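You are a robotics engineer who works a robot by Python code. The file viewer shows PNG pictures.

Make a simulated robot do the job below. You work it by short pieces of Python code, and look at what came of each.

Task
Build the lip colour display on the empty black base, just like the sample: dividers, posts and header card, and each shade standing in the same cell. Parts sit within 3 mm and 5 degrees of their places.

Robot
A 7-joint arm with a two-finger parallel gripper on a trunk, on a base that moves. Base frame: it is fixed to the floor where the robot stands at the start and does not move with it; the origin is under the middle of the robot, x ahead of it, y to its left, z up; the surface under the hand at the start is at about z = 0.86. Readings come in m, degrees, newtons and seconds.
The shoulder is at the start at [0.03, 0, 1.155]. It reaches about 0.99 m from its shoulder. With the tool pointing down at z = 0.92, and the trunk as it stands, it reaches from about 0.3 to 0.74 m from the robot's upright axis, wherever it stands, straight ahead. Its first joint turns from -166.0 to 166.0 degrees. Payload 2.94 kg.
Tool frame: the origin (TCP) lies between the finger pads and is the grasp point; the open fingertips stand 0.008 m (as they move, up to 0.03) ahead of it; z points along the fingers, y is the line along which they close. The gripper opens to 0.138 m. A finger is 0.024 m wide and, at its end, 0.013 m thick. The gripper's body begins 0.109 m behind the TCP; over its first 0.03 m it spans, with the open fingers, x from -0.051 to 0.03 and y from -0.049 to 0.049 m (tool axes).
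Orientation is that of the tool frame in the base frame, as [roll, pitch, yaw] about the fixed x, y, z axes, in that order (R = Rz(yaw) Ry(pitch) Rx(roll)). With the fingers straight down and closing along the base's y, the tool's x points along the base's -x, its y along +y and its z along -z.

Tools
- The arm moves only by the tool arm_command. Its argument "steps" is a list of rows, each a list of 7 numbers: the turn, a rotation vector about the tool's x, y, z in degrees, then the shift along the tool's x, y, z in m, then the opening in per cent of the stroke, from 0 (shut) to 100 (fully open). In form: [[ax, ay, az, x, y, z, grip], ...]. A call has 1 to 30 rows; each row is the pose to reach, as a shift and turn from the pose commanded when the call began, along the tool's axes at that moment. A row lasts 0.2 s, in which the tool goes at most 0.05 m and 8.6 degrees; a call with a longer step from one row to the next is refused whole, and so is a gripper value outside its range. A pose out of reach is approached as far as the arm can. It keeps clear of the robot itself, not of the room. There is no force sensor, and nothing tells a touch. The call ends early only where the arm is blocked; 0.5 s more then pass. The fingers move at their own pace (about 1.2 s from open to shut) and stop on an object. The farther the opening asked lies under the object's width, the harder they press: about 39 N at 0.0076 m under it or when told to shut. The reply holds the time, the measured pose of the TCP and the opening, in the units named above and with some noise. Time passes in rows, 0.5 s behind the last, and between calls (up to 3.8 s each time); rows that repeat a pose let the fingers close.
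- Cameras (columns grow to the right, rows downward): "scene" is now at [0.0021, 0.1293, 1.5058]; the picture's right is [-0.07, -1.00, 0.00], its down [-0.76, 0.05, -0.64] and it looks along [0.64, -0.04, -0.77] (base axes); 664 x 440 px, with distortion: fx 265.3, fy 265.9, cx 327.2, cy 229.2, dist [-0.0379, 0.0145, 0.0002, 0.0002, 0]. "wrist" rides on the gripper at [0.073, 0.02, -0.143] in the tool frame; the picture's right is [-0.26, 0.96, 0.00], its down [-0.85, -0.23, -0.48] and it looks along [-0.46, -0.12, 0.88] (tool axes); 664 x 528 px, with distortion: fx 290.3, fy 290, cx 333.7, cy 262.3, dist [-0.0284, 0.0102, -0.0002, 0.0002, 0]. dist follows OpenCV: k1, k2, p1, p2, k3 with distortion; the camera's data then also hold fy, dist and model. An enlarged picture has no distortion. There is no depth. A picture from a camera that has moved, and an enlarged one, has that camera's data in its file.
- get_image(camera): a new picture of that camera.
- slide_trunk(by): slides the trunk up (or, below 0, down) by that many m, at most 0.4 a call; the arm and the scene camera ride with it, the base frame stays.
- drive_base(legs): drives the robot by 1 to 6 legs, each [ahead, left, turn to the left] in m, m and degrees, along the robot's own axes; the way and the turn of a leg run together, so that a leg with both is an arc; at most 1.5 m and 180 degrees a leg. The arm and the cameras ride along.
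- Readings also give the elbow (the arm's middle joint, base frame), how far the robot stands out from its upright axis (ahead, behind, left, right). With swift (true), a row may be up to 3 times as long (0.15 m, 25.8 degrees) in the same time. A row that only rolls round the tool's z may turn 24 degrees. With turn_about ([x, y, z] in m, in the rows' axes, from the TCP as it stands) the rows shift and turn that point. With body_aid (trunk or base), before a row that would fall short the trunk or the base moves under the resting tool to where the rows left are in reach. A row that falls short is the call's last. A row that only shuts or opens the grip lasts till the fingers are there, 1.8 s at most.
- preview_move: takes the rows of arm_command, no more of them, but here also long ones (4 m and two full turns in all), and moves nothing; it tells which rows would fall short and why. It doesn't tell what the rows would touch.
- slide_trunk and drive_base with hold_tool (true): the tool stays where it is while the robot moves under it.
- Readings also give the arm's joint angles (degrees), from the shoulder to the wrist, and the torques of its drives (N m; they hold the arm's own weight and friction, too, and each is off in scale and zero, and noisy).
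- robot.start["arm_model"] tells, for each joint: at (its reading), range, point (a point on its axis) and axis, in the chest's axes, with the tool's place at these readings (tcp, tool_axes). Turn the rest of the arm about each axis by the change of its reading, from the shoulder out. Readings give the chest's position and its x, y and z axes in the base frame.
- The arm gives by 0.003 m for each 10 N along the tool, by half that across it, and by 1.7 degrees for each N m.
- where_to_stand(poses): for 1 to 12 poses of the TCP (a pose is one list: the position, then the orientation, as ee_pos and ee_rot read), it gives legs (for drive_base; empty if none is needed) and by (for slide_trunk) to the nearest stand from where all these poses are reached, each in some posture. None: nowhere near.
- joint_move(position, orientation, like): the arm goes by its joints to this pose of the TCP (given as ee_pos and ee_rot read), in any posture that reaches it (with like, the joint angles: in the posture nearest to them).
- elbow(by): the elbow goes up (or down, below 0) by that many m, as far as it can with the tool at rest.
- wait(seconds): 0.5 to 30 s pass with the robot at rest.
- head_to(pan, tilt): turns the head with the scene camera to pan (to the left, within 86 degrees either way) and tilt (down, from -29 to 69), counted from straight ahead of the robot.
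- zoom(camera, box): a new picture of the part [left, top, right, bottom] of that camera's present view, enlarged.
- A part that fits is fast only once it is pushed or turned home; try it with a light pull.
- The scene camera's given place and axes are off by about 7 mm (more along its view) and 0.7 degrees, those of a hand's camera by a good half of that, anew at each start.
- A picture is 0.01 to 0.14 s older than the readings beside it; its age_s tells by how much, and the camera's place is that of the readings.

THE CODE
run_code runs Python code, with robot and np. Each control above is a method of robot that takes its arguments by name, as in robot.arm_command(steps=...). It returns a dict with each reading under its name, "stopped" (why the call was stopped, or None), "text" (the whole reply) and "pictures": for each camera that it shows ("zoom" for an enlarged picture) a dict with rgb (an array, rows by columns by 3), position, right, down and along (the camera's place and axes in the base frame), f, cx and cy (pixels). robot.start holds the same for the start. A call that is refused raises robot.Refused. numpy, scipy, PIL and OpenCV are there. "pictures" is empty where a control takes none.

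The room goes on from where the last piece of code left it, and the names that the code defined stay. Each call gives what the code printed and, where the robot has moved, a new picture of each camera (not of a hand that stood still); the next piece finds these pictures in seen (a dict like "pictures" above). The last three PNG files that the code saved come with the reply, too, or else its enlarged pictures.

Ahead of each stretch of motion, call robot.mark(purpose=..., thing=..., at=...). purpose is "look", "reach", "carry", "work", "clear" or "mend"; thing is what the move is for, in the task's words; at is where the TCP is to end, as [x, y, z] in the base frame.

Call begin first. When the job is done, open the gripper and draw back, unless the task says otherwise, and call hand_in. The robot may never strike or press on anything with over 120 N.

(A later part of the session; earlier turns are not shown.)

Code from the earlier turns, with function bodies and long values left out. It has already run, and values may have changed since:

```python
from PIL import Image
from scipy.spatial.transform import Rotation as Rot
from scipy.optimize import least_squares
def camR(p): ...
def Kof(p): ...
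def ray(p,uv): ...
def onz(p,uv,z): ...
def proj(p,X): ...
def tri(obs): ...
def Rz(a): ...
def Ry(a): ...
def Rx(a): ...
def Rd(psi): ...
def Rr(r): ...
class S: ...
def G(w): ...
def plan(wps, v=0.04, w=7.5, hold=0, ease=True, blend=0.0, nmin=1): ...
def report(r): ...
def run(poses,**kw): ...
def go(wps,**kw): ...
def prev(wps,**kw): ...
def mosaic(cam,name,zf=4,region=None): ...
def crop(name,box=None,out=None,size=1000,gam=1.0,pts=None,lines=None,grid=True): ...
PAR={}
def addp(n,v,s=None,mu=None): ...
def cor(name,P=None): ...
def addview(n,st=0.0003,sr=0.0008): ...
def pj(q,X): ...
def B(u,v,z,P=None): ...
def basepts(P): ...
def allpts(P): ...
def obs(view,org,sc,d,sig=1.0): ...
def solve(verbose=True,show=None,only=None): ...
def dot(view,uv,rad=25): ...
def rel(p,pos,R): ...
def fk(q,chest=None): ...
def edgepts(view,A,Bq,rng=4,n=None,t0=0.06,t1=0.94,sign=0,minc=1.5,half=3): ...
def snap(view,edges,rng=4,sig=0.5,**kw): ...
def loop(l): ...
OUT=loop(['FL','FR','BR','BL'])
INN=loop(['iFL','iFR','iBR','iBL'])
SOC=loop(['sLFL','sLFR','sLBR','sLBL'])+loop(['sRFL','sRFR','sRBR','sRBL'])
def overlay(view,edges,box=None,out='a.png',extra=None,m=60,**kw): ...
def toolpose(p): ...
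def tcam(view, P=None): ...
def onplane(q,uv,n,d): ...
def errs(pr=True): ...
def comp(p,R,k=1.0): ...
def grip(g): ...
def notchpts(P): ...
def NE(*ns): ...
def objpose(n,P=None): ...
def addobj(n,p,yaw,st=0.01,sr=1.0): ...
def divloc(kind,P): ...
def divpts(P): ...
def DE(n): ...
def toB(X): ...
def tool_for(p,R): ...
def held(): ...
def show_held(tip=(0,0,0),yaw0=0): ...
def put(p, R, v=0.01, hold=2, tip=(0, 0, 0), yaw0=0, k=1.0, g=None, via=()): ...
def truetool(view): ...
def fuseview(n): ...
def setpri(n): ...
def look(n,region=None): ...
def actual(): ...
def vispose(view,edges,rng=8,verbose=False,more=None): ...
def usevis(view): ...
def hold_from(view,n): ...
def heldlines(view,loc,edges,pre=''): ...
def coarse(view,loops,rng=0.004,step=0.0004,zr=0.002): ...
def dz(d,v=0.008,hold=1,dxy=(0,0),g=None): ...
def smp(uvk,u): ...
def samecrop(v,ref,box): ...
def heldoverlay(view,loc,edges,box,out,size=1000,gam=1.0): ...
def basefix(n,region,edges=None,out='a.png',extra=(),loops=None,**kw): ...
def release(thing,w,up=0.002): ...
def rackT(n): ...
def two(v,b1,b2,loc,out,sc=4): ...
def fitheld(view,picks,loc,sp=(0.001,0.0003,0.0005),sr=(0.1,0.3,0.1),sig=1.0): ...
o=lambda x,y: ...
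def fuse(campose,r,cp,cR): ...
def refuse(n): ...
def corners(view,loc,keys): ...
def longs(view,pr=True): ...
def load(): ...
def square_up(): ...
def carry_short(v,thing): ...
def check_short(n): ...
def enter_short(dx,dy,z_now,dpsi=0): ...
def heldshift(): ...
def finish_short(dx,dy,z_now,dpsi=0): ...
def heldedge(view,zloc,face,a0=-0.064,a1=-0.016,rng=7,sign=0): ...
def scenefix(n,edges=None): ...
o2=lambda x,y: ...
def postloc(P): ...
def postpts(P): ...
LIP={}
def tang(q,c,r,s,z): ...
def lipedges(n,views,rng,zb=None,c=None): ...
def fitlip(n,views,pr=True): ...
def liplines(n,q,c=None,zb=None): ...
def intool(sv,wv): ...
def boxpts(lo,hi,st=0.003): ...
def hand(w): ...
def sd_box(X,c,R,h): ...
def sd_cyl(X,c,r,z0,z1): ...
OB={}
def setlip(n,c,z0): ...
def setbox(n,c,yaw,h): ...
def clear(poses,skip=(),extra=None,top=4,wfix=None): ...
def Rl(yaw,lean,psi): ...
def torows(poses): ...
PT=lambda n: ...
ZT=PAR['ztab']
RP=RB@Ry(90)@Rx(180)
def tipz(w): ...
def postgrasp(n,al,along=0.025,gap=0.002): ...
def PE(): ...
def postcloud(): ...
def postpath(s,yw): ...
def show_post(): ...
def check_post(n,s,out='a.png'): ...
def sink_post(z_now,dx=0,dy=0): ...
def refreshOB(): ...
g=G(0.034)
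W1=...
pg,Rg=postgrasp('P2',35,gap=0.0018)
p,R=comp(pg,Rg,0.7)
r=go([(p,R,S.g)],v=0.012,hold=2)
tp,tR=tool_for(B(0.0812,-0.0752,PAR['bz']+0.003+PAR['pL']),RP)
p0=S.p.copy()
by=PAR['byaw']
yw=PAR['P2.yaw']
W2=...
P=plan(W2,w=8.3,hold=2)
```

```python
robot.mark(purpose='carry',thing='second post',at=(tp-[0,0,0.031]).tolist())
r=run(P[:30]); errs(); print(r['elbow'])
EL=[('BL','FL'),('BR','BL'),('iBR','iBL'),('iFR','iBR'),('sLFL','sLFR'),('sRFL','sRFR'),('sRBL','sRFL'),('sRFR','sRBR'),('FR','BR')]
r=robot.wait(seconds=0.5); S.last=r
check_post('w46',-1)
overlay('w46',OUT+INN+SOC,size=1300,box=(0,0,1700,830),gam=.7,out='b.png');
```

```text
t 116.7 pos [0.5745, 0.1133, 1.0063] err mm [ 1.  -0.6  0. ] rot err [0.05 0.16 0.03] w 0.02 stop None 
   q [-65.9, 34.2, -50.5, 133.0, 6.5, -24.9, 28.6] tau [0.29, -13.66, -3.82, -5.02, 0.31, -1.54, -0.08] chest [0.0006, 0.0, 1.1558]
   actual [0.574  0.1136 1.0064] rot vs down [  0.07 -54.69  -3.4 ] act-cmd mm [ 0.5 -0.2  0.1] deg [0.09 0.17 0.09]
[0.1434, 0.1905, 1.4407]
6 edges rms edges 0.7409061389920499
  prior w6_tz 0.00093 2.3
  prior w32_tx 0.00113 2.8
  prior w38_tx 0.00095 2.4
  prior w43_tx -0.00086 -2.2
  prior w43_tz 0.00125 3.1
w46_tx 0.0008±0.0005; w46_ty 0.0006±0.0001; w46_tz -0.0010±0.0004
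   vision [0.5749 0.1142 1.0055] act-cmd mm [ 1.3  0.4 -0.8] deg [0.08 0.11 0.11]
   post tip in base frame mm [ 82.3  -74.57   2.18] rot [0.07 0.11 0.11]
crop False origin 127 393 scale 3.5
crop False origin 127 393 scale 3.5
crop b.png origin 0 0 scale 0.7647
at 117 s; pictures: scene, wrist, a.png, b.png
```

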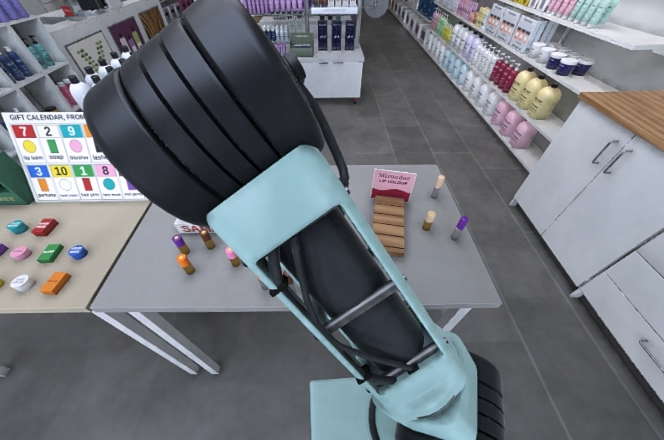

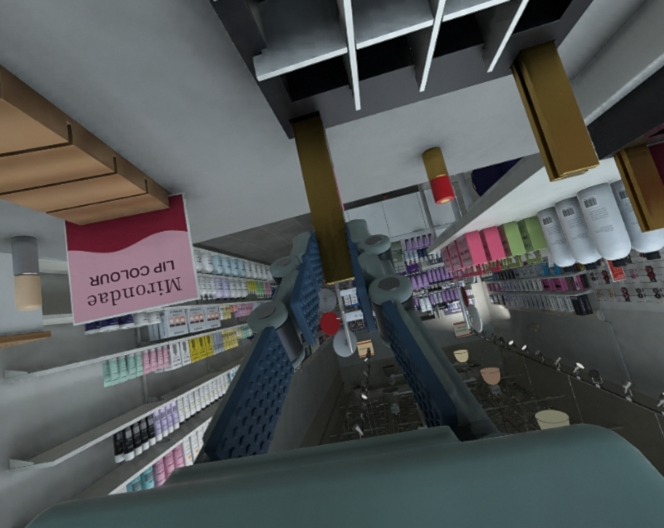

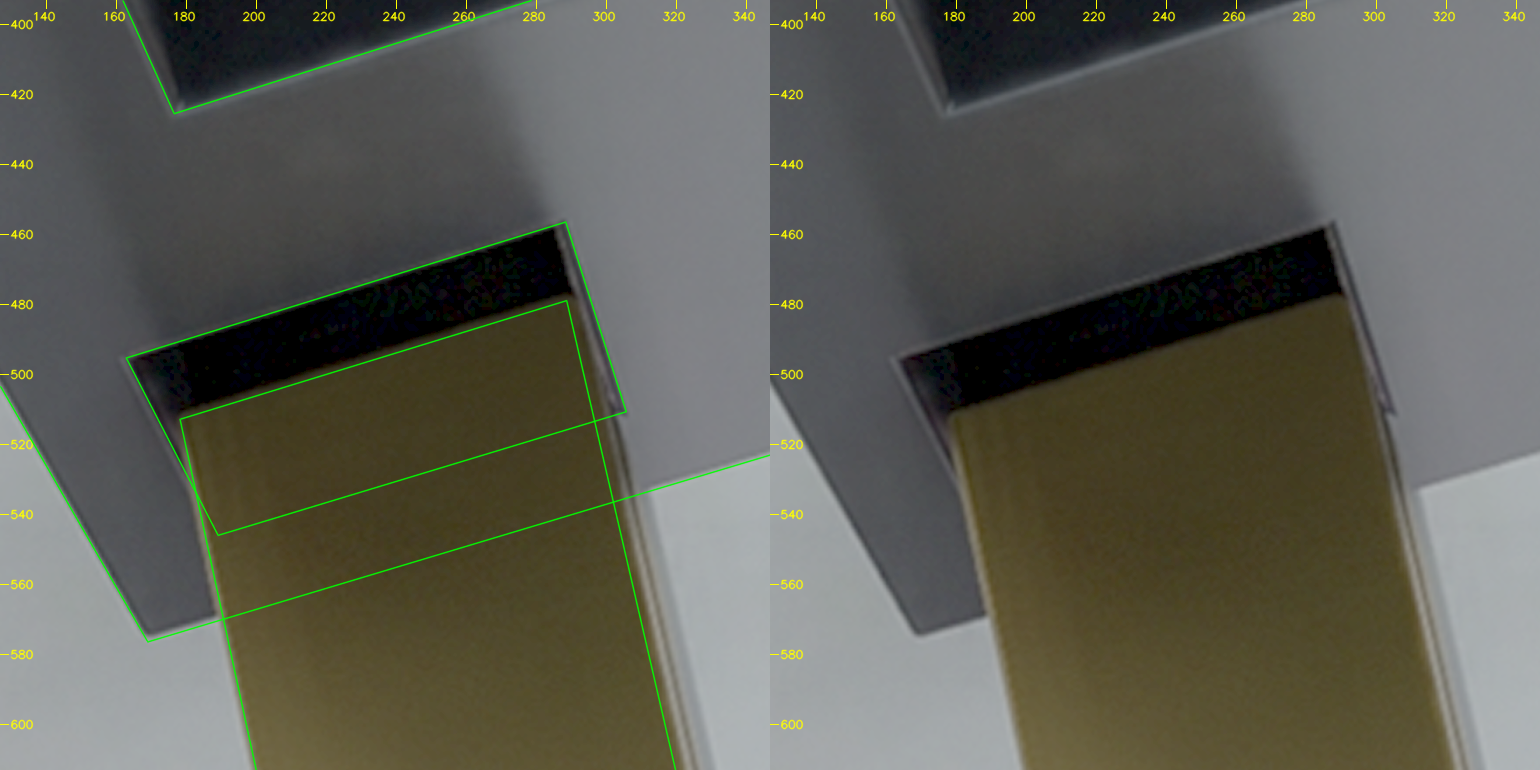

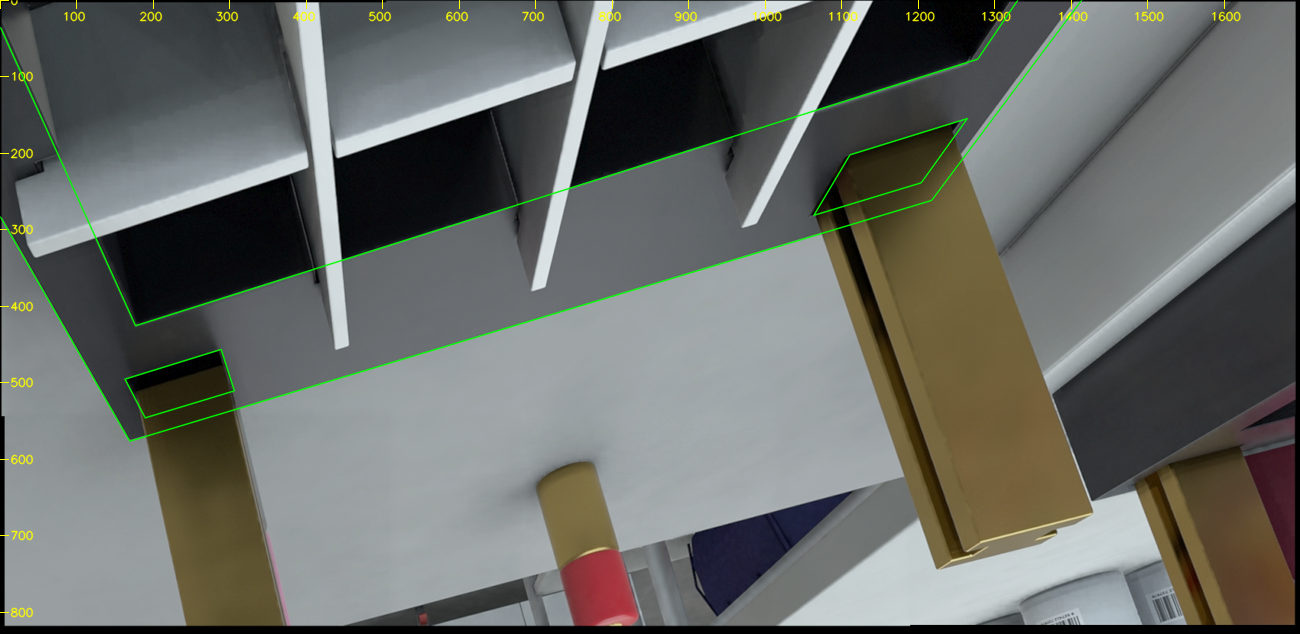

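```python
p0=S.p.copy()
r=go([(p0+[-0.0005,-0.0006,-0.0016],S.R,0,0.001)],hold=2,ease=False); load()
check_post('w47',-1)
```

```text
t 118.1 pos [0.5731, 0.1143, 1.0056] err mm [0.1 1.  0.9] rot err [0.05 0.16 0.03] w 0.02 stop None 
   q [-65.7, 34.4, -50.3, 133.1, 6.5, -25.2, 28.7] tau [-0.06, -12.8, -3.82, -4.85, 0.46, -1.58, -0.07] chest [0.0006, 0.0, 1.1558]
   reports - cmd mm [0.9 1.  0.9]
6 edges rms edges 0.761010088209067
  prior w6_tz 0.00093 2.3
  prior w32_tx 0.00113 2.8
  prior w38_tx 0.00095 2.4
  prior w43_tx -0.00086 -2.2
  prior w43_tz 0.00125 3.1
  prior w46_tx 0.00084 2.1
  prior w46_tz -0.00104 -2.6
w47_tx 0.0008±0.0005; w47_ty -0.0001±0.0001; w47_tz -0.0013±0.0004
   vision [0.5744 0.1138 1.0039] act-cmd mm [ 1.3  0.6 -0.7] deg [0.08 0.13 0.09]
   post tip in base frame mm [ 81.79 -75.03   0.59] rot [0.07 0.13 0.09]
crop False origin 132 402 scale 3.5
crop False origin 132 402 scale 3.5
at 118 s; pictures: scene, wrist, a.png
```

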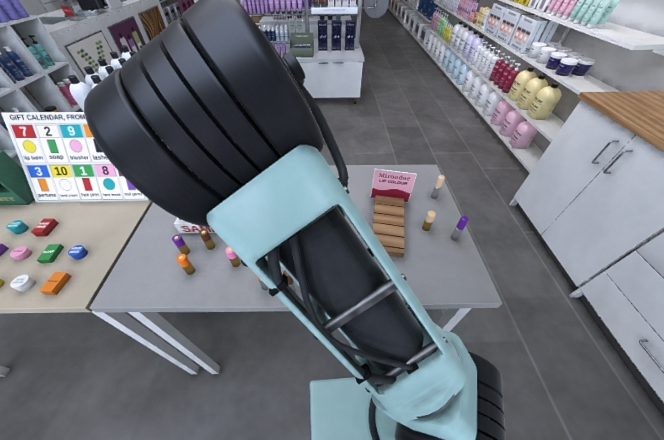

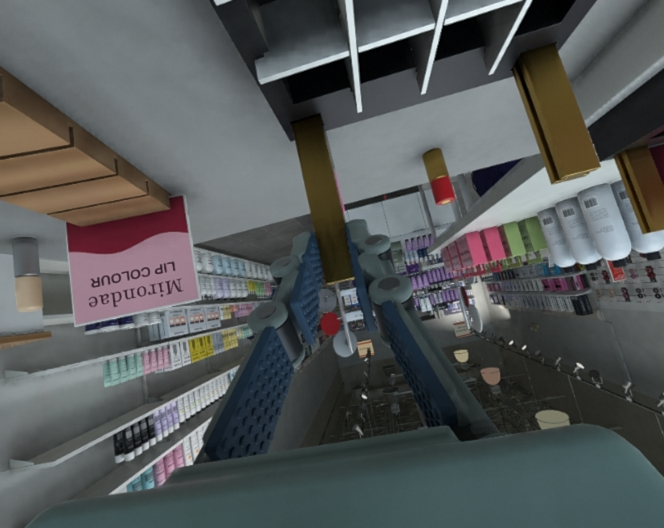

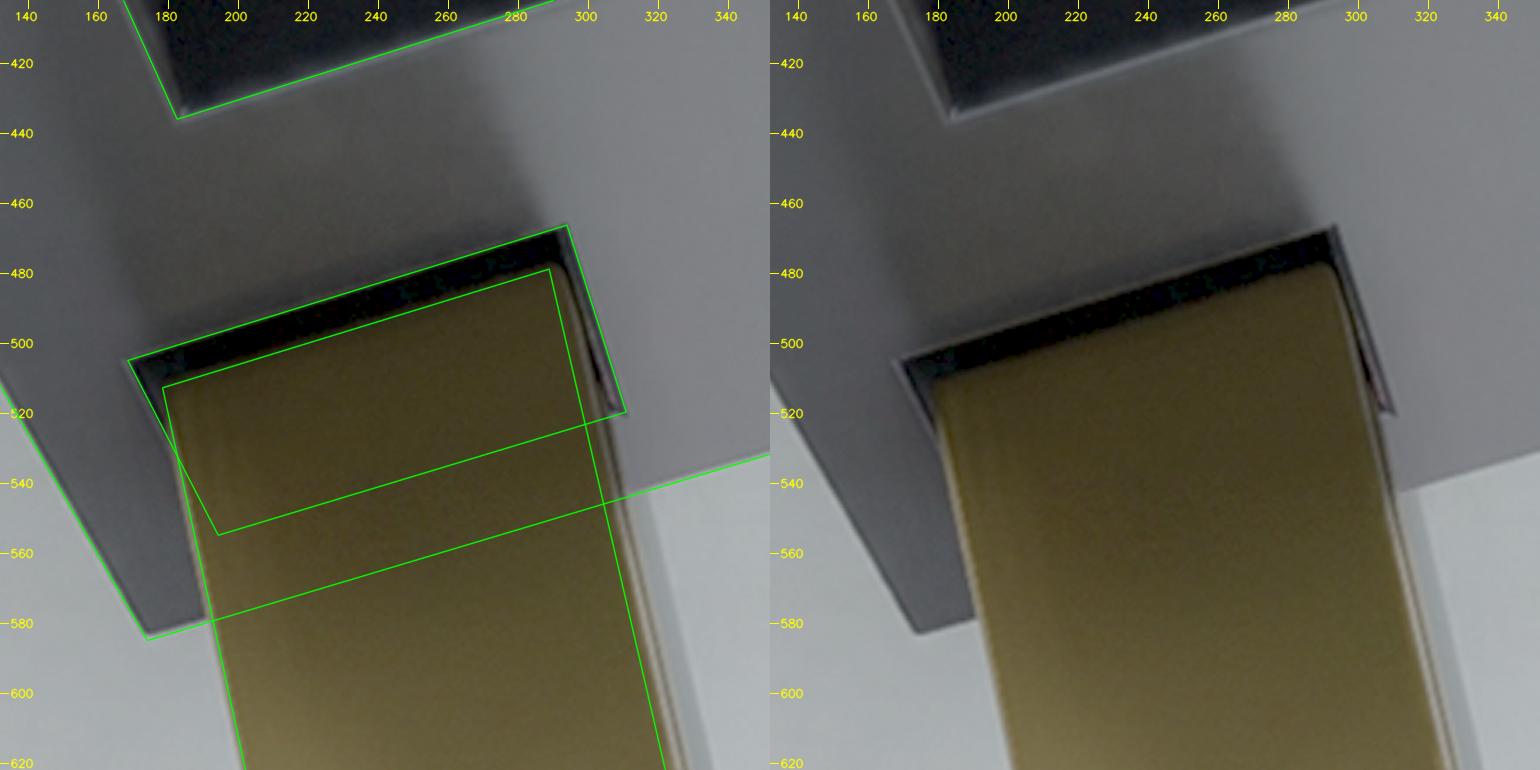

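```python
import inspect
sink_post(0.0008, dx=-0.0001, dy=-0.00035)
check_post('w48',-1)
```

```text
t 119.0 pos [0.5743, 0.1136, 0.9994] err mm [1.4 0.7 0. ] rot err [ 0.09 -0.14  0.31] w 0.02 stop None 
   q [-65.1, 35.4, -49.6, 133.1, 6.7, -26.2, 29.2] tau [0.33, -13.68, -3.52, -4.5, 0.27, -1.38, -0.04] chest [0.0007, 0.0, 1.1557]
   reports - cmd mm [ 1.3  0.8 -0. ]
t 120.9 pos [0.5736, 0.1134, 0.9763] err mm [0.7 0.5 1.9] rot err [ 0.09 -0.14  0.21] w 0.02 stop None 
   q [-62.5, 39.1, -46.5, 133.1, 7.1, -29.8, 31.0] tau [0.35, -12.95, -3.2, -2.9, 0.26, -0.9, -0.02] chest [0.0002, 0.0, 1.1558]
   reports - cmd mm [0.8 0.2 1.8]
1 edges rms edges 0.37756272554386
  prior w6_tz 0.00093 2.3
  prior w32_tx 0.00113 2.8
  prior w38_tx 0.00095 2.4
  prior w43_tx -0.00086 -2.2
  prior w43_tz 0.00125 3.1
  prior w46_tx 0.00084 2.1
  prior w46_tz -0.00104 -2.6
  prior w47_tz -0.0013 -3.3
w48_tx 0.0000±0.0020; w48_ty 0.0000±0.0002; w48_tz -0.0000±0.0020
   vision [0.5737 0.1131 0.9762] act-cmd mm [0.8 0.2 1.8] deg [ 0.1  -0.11  0.2 ]
   post tip in base frame mm [ 81.59 -75.63 -27.01] rot [ 0.11 -0.11  0.2 ]
crop False origin 169 551 scale 3.5
crop False origin 169 551 scale 3.5
at 121 s; pictures: scene, wrist, a.png
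```

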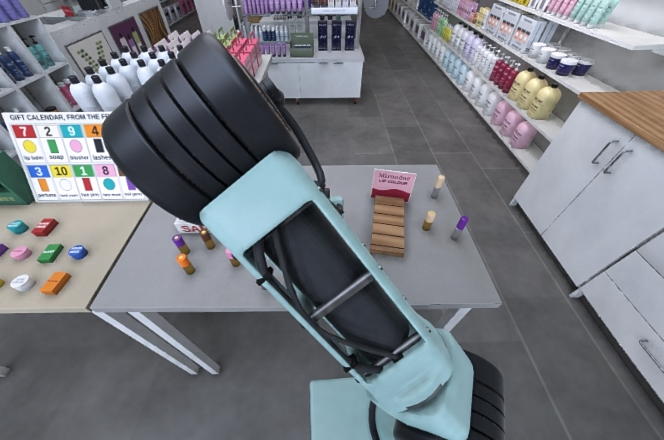

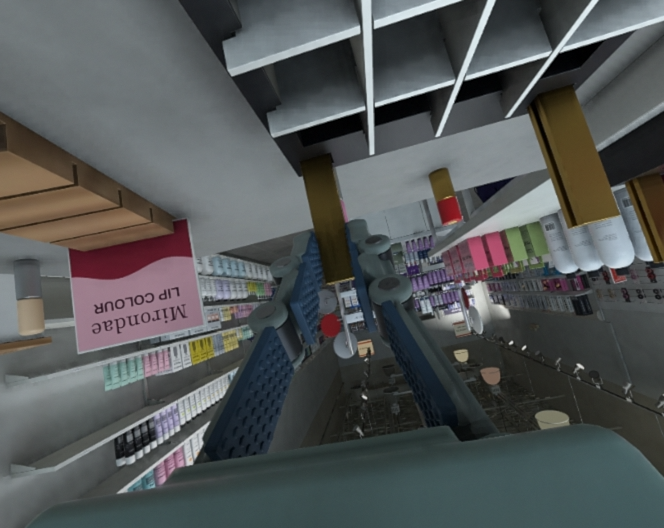

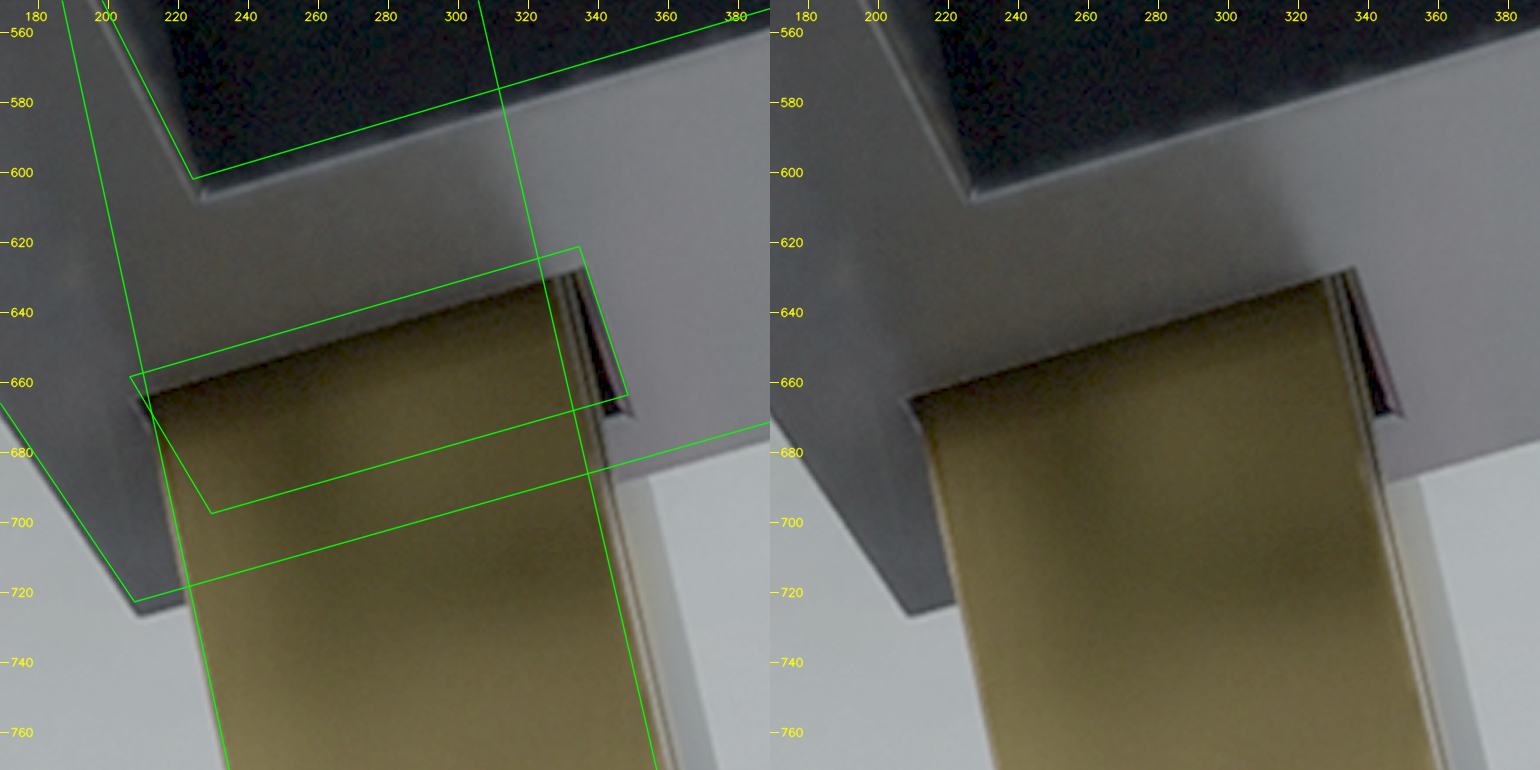

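```python
for L in S.log[-16:]:
    r=L['r']; print(round(r.get('time',0),1) if 'time' in r else '', L['p'].round(4), ((np.array(r['ee_pos'])-L['p'])*1000).round(1), round(L['g'],1), [r[k] for k in r if 'torq' in k])
print([k for k in S.last])
```

```text
[0.6579 0.1712 0.9342] [0.2 0.7 1.6] 24.6 [[-0.06, -20.99, 0.74, -6.55, -0.17, -0.16, -0.04]]
 [0.6574 0.1705 0.8929] [1.3 0.7 1. ] 24.6 [[0.49, -21.72, -0.39, -5.8, -0.06, 0.1, -0.12]]
 [0.6574 0.1705 0.9229] [ 0.   1.1 -0.6] 0 [[0.72, -21.98, 0.83, -6.24, -0.15, -0.12, -0.11]]
 [0.5821 0.2637 1.0068] [ 0.4 -0.9  0.2] 0 [[0.12, -15.99, -7.36, -4.17, 0.09, -0.87, -0.08]]
 [0.5813 0.2638 1.0043] [-0.9  0.1 -0.2] 0 [[0.49, -15.93, -7.29, -4.35, 0.16, -0.91, -0.09]]
 [0.5813 0.2638 0.9988] [-0.6 -0.4  4.4] 0 [[-0.15, -12.86, -4.05, -2.05, 0.11, -0.19, 0.01]]
 [0.581  0.2632 1.0042] [-0.6  0.5 -0.1] 0 [[0.43, -15.96, -7.22, -4.41, 0.13, -1.05, -0.11]]
 [0.5817 0.2632 0.9989] [1.1 0.8 0.3] 0 [[-0.1, -15.57, -7.43, -3.83, 0.24, -0.98, -0.04]]
 [0.5817 0.2632 0.9739] [-0.2 -0.8  1.3] 0 [[0.19, -15.48, -6.19, -2.88, 0.14, -0.68, -0.05]]
 [0.5817 0.2632 0.9749] [-0.1  0.2  0.5] 24.6 [[0.17, -16.42, -7.5, -3.76, 0.15, -0.81, -0.11]]
 [0.7722 0.04   0.9332] [-0.4 -1.  -0.2] 24.6 [[-0.24, -24.09, 2.5, -7.2, -0.5, -0.67, -0.03]]
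 [0.7727 0.0401 0.8923] [-0.9 -0.4  1.1] 24.6 [[0.23, -25.05, 2.44, -6.91, -0.36, -0.47, -0.1]]
 [0.5735 0.1139 1.0063] [ 1.  -0.6  0. ] 0 [[0.29, -13.66, -3.82, -5.02, 0.31, -1.54, -0.08]]
 [0.573  0.1133 1.0047] [0.1 1.  0.9] 0 [[-0.06, -12.8, -3.82, -4.85, 0.46, -1.58, -0.07]]
 [0.5729 0.1129 0.9994] [1.4 0.7 0. ] 0 [[0.33, -13.68, -3.52, -4.5, 0.27, -1.38, -0.04]]
 [0.5729 0.1129 0.9744] [0.7 0.5 1.9] 0 [[0.35, -12.95, -3.2, -2.9, 0.26, -0.9, -0.02]]
['stopped', 'text', 'time_s', 'ee_pos', 'ee_rot', 'gripper_width', 'joint angles', 'joint torques', 'elbow', "joints allow a turn about the tool's z of", 'trunk travel left (down, up)', 'robot x, y, heading', 'stands out', 'chest position', 'chest axes', 'head pan, tilt', 'pictures']
at 121 s; pictures: none, as the robot has not moved
```

```python
setbox('postR',B(PAR['su'],-PAR['sv'],PAR['bz']+0.027),PAR['byaw'],(0.007,0.010,0.055))
D=allpts(PAR); print(D['cL'],D['cR'],rackT('c'), {k:round(v,4) for k,v in PAR.items() if k.startswith('c') or k.startswith('p')})
Tc,psc=rackT('c'); Tc[2]=0.992
p0=S.p.copy()
wps=[(p0+[0,0,0.001],S.R,G(0.034),0.001),(p0+[-0.012,0,0.032],S.R,G(0.034),0.025),(np.array([0.59,0.07,1.05]),Rl(byaw,38,15),G(0.032)),(Tc+[0,0,0.047],Rd(psc),G(0.024))]
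P=plan(wps,hold=2); print(len(P)); clear(P[2:],top=6); prev(P)
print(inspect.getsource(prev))
```

```text
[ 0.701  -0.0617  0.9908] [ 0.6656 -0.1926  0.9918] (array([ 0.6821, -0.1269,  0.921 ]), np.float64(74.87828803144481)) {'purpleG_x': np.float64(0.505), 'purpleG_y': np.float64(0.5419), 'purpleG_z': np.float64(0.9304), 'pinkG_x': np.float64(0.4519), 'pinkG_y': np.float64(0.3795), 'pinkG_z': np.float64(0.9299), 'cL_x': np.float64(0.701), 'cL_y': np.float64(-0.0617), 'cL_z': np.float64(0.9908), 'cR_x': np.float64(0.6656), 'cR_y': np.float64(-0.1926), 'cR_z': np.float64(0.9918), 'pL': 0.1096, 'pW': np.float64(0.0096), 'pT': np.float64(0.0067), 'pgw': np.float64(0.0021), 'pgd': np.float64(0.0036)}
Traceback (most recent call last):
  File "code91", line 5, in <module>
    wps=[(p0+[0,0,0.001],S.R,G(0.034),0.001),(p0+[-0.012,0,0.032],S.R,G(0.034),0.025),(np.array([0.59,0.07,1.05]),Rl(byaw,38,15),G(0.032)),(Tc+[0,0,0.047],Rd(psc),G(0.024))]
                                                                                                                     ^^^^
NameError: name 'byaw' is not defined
at 121 s; pictures: none, as the robot has not moved
```

```python
byaw=PAR['byaw']
wps=[(p0+[0,0,0.001],S.R,G(0.034),0.001),(p0+[-0.012,0,0.032],S.R,G(0.034),0.025),(np.array([0.59,0.07,1.05]),Rl(byaw,38,15),G(0.032)),(Tc+[0,0,0.047],Rd(psc),G(0.024))]
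P=plan(wps,hold=2); print(len(P)); clear(P[2:],top=6); prev(P)
print(list(OB))
```

```text
19
clear mm: [(('fingers', 'postR'), 8.3, 0), (('fingers', 'card'), 17.0, 13), (('cam', 'redS'), 57.2, 0), (('fingers', 'S0'), 62.0, 0), (('fingers', 'L1'), 72.9, 0), (('fingers', 'base'), 74.3, 0)]
every row is in reach
['purpleG', 'orangeG', 'brownG', 'pinkG', 'redG', 'nudeG', 'orangeS', 'brownS', 'redS', 'pinkS', 'nudeS', 'purpleS', 'table', 'base', 'L0', 'L1', 'S0', 'S1', 'S2', 'rack', 'card', 'sample', 'samplecard', 'samplelips', 'postL', 'postR']
at 121 s; pictures: scene, wrist
```

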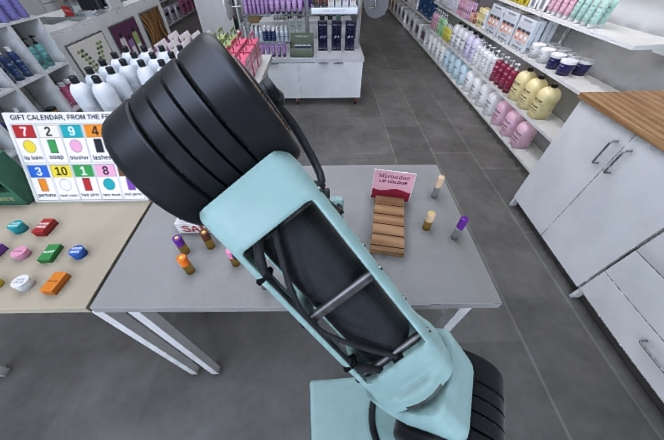

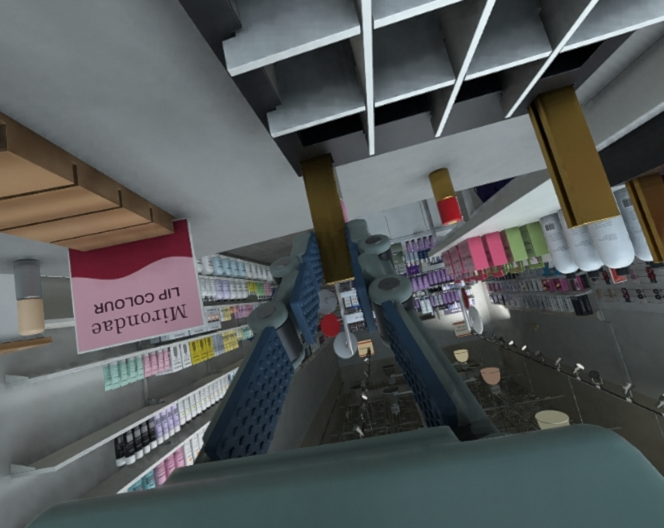

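```python
look('w49')
release('post',0.034,up=0.001)
robot.mark(purpose='reach',thing='header card',at=(Tc+[0,0,0.002]).tolist())
go(wps[1:],hold=2); errs()
look('w50'); crop('w50',out='a.png',size=1300,gam=.7)
```

```text
t 121.7 pos [0.5735, 0.1133, 0.9761] err mm [0.6 0.4 0.7] rot err [0.04 0.06 0.13] w 0.0345 stop None 
   q [-62.5, 39.0, -46.5, 133.1, 7.1, -29.6, 30.9] tau [-0.04, -13.88, -4.17, -4.09, 0.53, -1.52, -0.09] chest [0.0005, 0.0001, 1.1557]
t 125.6 pos [0.6829, -0.1267, 1.0407] err mm [0.8 0.2 1.7] rot err [ 0.    0.   -0.08] w 0.0248 stop None 
   q [16.7, 55.2, 14.7, 44.6, -12.2, 81.3, -81.0] tau [0.07, -25.33, 2.08, -7.16, 0.0, -0.21, -0.02] chest [0.0005, 0.0, 1.1553]
   actual [ 0.6824 -0.127   1.0397] rot vs down [-0.02  0.01 74.79] act-cmd mm [ 0.3 -0.1  0.7] deg [-0.01 -0.02 -0.08]
crop a.png origin 0 0 scale 0.4795
at 126 s; pictures: scene, wrist, a.png
```

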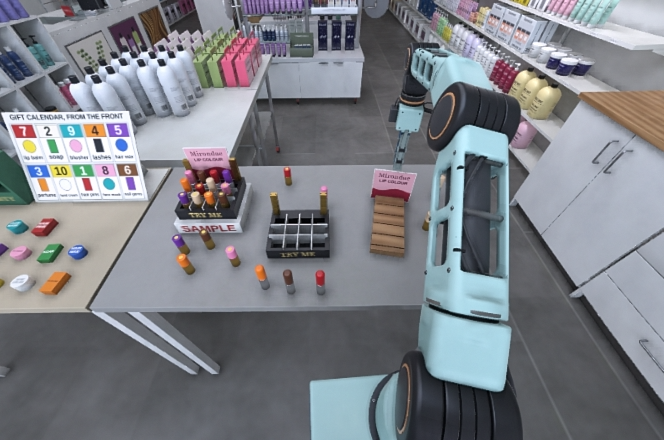

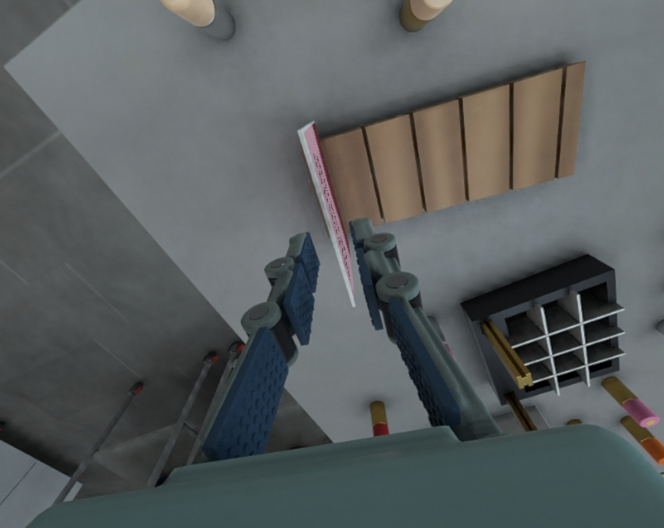

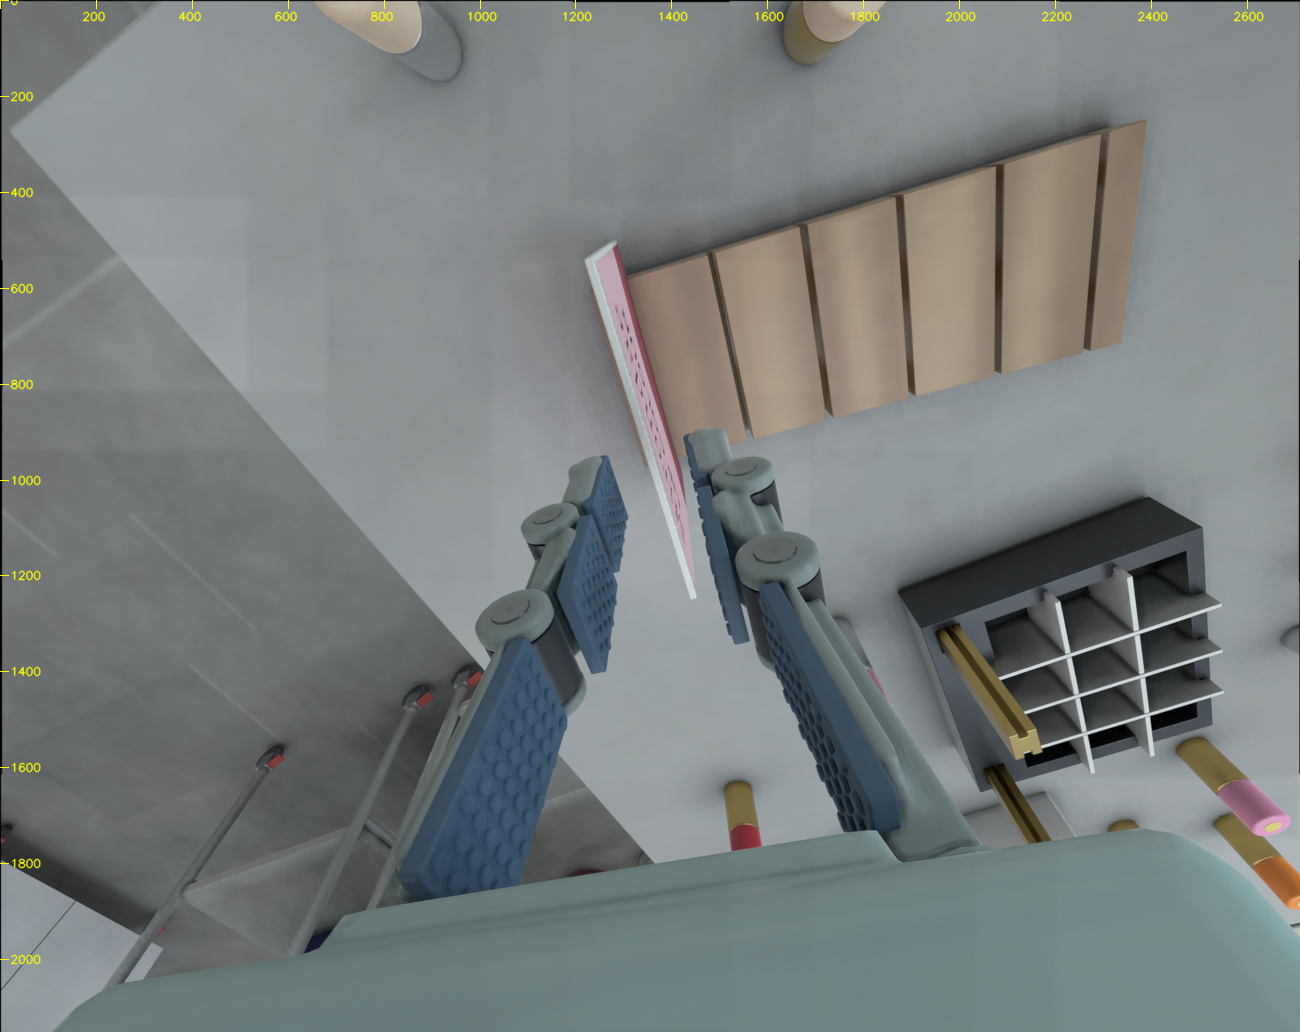

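```python
a=crop('w50',(1200,480,1320,600),out=False,size=700,gam=.8); b=crop('w50',(1385,1150,1505,1270),out=False,size=700,gam=.8)
Image.fromarray(np.hstack([a,b])).save('a.png')
q=cor('w49'); D=allpts(PAR); 
c=pj(q,(D['cL']+D['cR'])/2-[0,0,0.05]); print(c)
overlay('w49',[('cL','cR'),(D['cL'],D['cL']-[0,0,0.125]),(D['cR'],D['cR']-[0,0,0.125])],out='b.png',gam=.7,m=80)
print(pj(cor('w50'),D['cL']),pj(cor('w50'),D['cR']))
mosaic('scene','s50',zf=6,region=(245,140,430,263)); crop('s50',out='c.png',size=1300)
```

```text
crop False origin 1200 480 scale 5.8333
crop False origin 1385 1150 scale 5.8333
[ 566.331  1197.8977]
crop b.png origin 195 804 scale 1.3605
[1447.9683 1249.7866] [1235.6056  534.8445]
crop c.png origin 0 0 scale 1.1649
at 126 s; pictures: a.png, b.png, c.png
```

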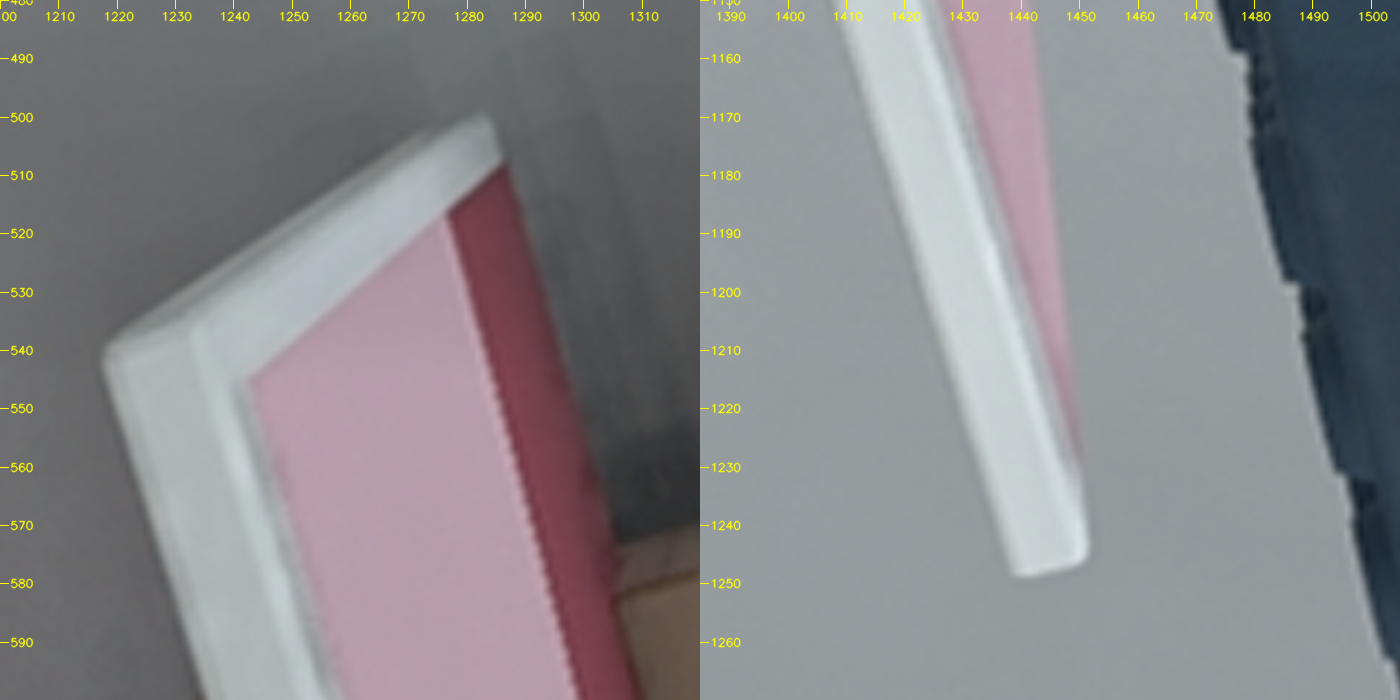

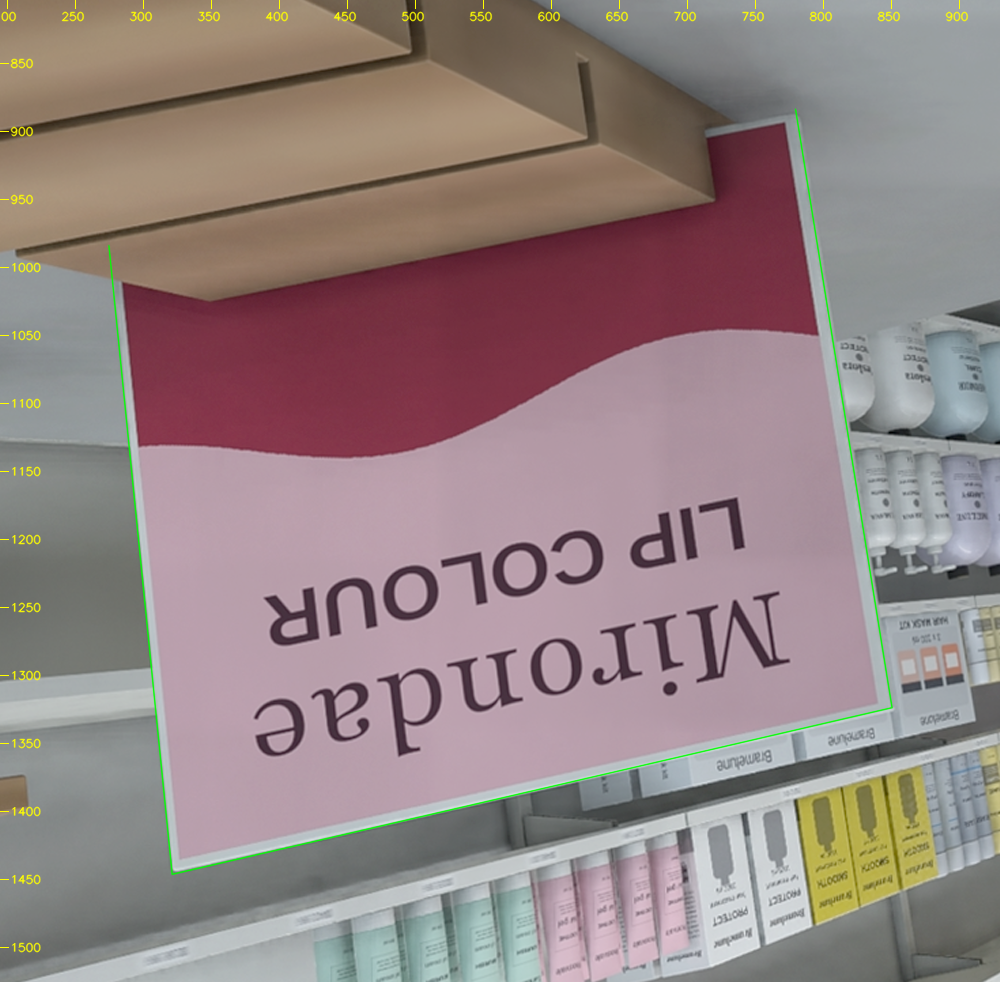

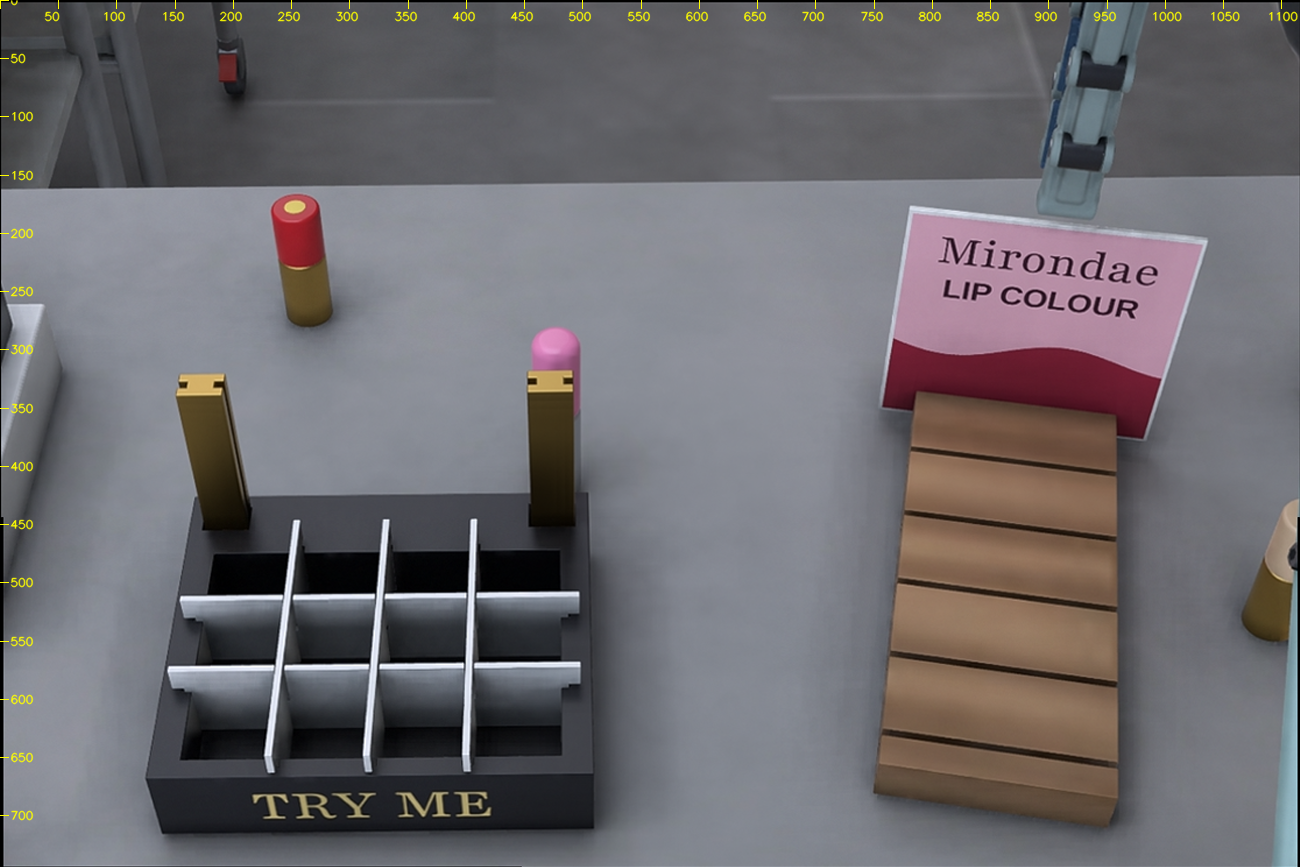

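```python
CD=dict(W=0.1356,H=0.125,T=0.003,m=0.003)
def cardloc(C=None):
    C=C or CD; d={}
    for a,sx in (('F',-1),('B',1)):
        for b,sy in (('L',1),('R',-1)):
            for c,z in (('t',C['H']),('b',0)):
                d[a+b+c]=np.array([sx*C['T']/2,sy*C['W']/2,z])
                if a=='F': d['P'+b+c]=np.array([-C['T']/2-0.0001,sy*(C['W']/2-C['m']),z+(-C['m'] if c=='t' else C['m'])])
    return d
def linedist(q,A,Bq,e):
    a,b=pj(q,A),pj(q,Bq); t=(b-a)/np.linalg.norm(b-a); return (e-a)@[-t[1],t[0]]
CP=np.r_[Tc[:2],0.8665]; CR=Rz(psc-90)
picks50={'BRt':(1217.3,539.3),'FRt':(1235.8,533.3),'FRb':(1283.3,498.8),'BLt':(1438.5,1249.3),'FLt':(1451.8,1245.3),'PRt':(1242.3,545.3),'PRb':(1287,508)}
EDG={'w49':[('FLt','FRt'),('FLt','FLb'),('FRt','FRb'),('PLt','PRt'),('PLt','PLb'),('PRt','PRb'),('PLb','PRb'),('FLb','FRb')],
     's50':[('BLt','BRt'),('PLt','PRt'),('PLt','PLb'),('PRt','PRb')],'w50':[('BLt','BRt'),('PRt','PRb')]}
def cardfit(EDG,rng):
    global CP,CR
    loc=cardloc(); E=[]
    for v,es in EDG.items():
        q=cor(v)
        for a,b in es:
            kw=dict(t0=0.02,t1=0.11,n=8) if (a[2]=='b' and b[2]=='b') else {}
            e=edgepts(v,pj(q,CP+CR@loc[a]),pj(q,CP+CR@loc[b]),rng=rng,**kw) if rng else None
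            if e is not None: E.append((v,a,b,e))
    Q={v:cor(v) for v in EDG}; 
    def un(x): return CP+x[:3],Rot.from_rotvec(x[3:6],degrees=True).as_matrix()@CR,dict(W=x[6],H=x[7],T=x[8],m=x[9])
    def f(x):
        p,R,C=un(x); loc=cardloc(C); o=[]
        Q2={v:dict(Q[v],position=Q[v]['position']+x[10+3*i:13+3*i]) for i,v in enumerate(EDG)}
        for k,uv in picks50.items(): o+=list((pj(Q2['w50'],p+R@loc[k])-uv)/1.0)
        for v,a,b,e in E: o+=list(linedist(Q2[v],p+R@loc[a],p+R@loc[b],e)/0.6)
        o+=[(x[6]-.1356)/.002,(x[7]-.125)/.001,(x[8]-.003)/.0003,(x[9]-.003)/.001]+list(x[10:]/0.0006)+[x[3]/1,x[4]/1]
        return np.array(o)
    so=least_squares(f,np.r_[np.zeros(6),[CD[k] for k in 'WHTm'],np.zeros(3*len(EDG))],x_scale=[1e-3]*3+[.3]*3+[1e-3]*(4+3*len(EDG)),loss='soft_l1')
    CP,CR,C=un(so.x); CD.update(C)
    print(CP,Rot.from_matrix(CR).as_euler('xyz',degrees=True).round(2),{k:round(v*1000,2) for k,v in CD.items()},(so.x[10:]*1000).round(2)); print(so.fun[:14].round(1),[(v,a,b,so.fun[14+2*i:16+2*i].round(1)) for i,(v,a,b,e) in enumerate(E)])
cardfit(EDG,0); cardfit(EDG,4); cardfit(EDG,3)
print('top centre',CP+CR@[0,0,CD['H']], 'S.p',S.p, psc)
```

```text
[ 0.6844 -0.1274  0.8647] [  0.05  -0.05 -14.68] {'W': np.float64(135.73), 'H': np.float64(124.99), 'T': np.float64(2.93), 'm': np.float64(1.95)} [ 0. -0. -0. -0. -0.  0. -0. -0.  0.]
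[ 0.  -0.3  0.2 -0.2  0.7  0.2 -0.4 -0.4  0.4  0.4 -0.3  0.5 -0.7 -0.2] []
[ 0.6847 -0.1273  0.8647] [  0.04   0.01 -14.61] {'W': np.float64(136.79), 'H': np.float64(124.5), 'T': np.float64(2.98), 'm': np.float64(1.82)} [-0.33  0.41 -0.21  0.19  0.04 -0.37  0.11 -0.49  0.98]
[-0.2  0.2  0.2  0.2  0.8  0.5  0.2 -0.2  1.1  0.5 -0.7 -0.  -0.7 -0.5] [('w49', 'FLt', 'FRt', array([ 0.2, -0.2])), ('w49', 'FLt', 'FLb', array([1.4, 0.8])), ('w49', 'FRt', 'FRb', array([1.4, 1.6])), ('w49', 'PLt', 'PLb', array([-6.2, -6.4])), ('w49', 'PRt', 'PRb', array([-1. , -0.6])), ('w49', 'PLb', 'PRb', array([-0.7,  0.6])), ('s50', 'BLt', 'BRt', array([-0.1,  0.6])), ('s50', 'PLt', 'PRt', array([-0.7, -0.2])), ('s50', 'PLt', 'PLb', array([3.2, 3.1])), ('s50', 'PRt', 'PRb', array([-4.4, -4.4])), ('w50', 'BLt', 'BRt', array([ 1.2, -1. ])), ('w50', 'PRt', 'PRb', array([0.3, 0.1]))]
[ 0.6847 -0.1271  0.8648] [  0.08   0.04 -14.61] {'W': np.float64(136.88), 'H': np.float64(124.32), 'T': np.float64(2.99), 'm': np.float64(1.63)} [-0.34  0.36 -0.26  0.23  0.09 -0.34  0.09 -0.53  1.18]
[-0.1  0.7  0.3  0.7  1.2  1.1  0.2 -0.2  1.2  0.5 -1.  -0.8 -0.5 -0.8] [('w49', 'FLt', 'FRt', array([ 0.4, -0.4])), ('w49', 'FLt', 'FLb', array([ 0. , -0.6])), ('w49', 'FRt', 'FRb', array([0.6, 0.7])), ('w49', 'PRt', 'PRb', array([-0.6, -0.2])), ('w49', 'PLb', 'PRb', array([-0.7,  0.6])), ('s50', 'BLt', 'BRt', array([-0.2,  0.3])), ('s50', 'PLt', 'PRt', array([-0.4,  0. ])), ('s50', 'PLt', 'PLb', array([2.4, 2.2])), ('s50', 'PRt', 'PRb', array([-3.6, -3.7])), ('w50', 'BLt', 'BRt', array([ 1. , -0.9])), ('w50', 'PRt', 'PRb', array([0.5, 0.3]))]
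top centre [ 0.6847 -0.1273  0.9892] S.p [ 0.6821 -0.1269  1.039 ] 74.87828803144481
at 126 s; pictures: none, as the robot has not moved
```

```python
tp,tR=truetool('w50'); top=CP+CR@[0,0,CD['H']]; print('top centre in tool',(tR.T@(top-(tp+[0.0001,-0.0005,0.001]))*1000).round(2),'tool',tp)
psc=75.35; Tc=np.array([0.6844,-0.1271,0.992])
go([(Tc+[0,0,0.028],Rd(psc),G(0.020),0.02),(Tc,Rd(psc),G(0.014),0.015)],hold=2); errs()
look('w51',region=(250,60,420,360)); crop('w51',out='a.png',size=1300,gam=.7)
loc=cardloc(); q=cor('w51'); print({k:pj(q,CP+CR@loc[k]).round(1) for k in loc})
```

```text
top centre in tool [-0.73 -2.07 51.57] tool [ 0.6824 -0.127   1.0397]
t 127.1 pos [0.6838, -0.1275, 0.9934] err mm [-0.6 -0.4  1.4] rot err [ 0.12  0.07 -0.05] w 0.0136 stop None 
   q [16.8, 57.5, 14.4, 48.2, -12.5, 75.7, -81.1] tau [0.33, -25.92, 2.43, -7.13, 0.01, -0.16, -0.08] chest [0.0005, 0.0, 1.1553]
   actual [ 0.684  -0.1274  0.9927] rot vs down [ 0.11  0.01 75.32] act-cmd mm [-0.4 -0.3  0.7] deg [ 0.02  0.11 -0.03]
crop a.png origin 0 0 scale 1.0735
{'FLt': array([ 457.2, 1167.8]), 'PLt': array([ 454.8, 1153.5]), 'FLb': array([414.1, 816.2]), 'PLb': array([413.4, 813.7]), 'FRt': array([191.7, 302.6]), 'PRt': array([198.7, 316.2]), 'FRb': array([258.5, 253.8]), 'PRb': array([260.8, 262.5]), 'BLt': array([ 439.7, 1171.4]), 'BLb': array([403. , 818.9]), 'BRt': array([166.5, 310.2]), 'BRb': array([244.7, 258.1])}
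at 127 s; pictures: scene, wrist, a.png
```

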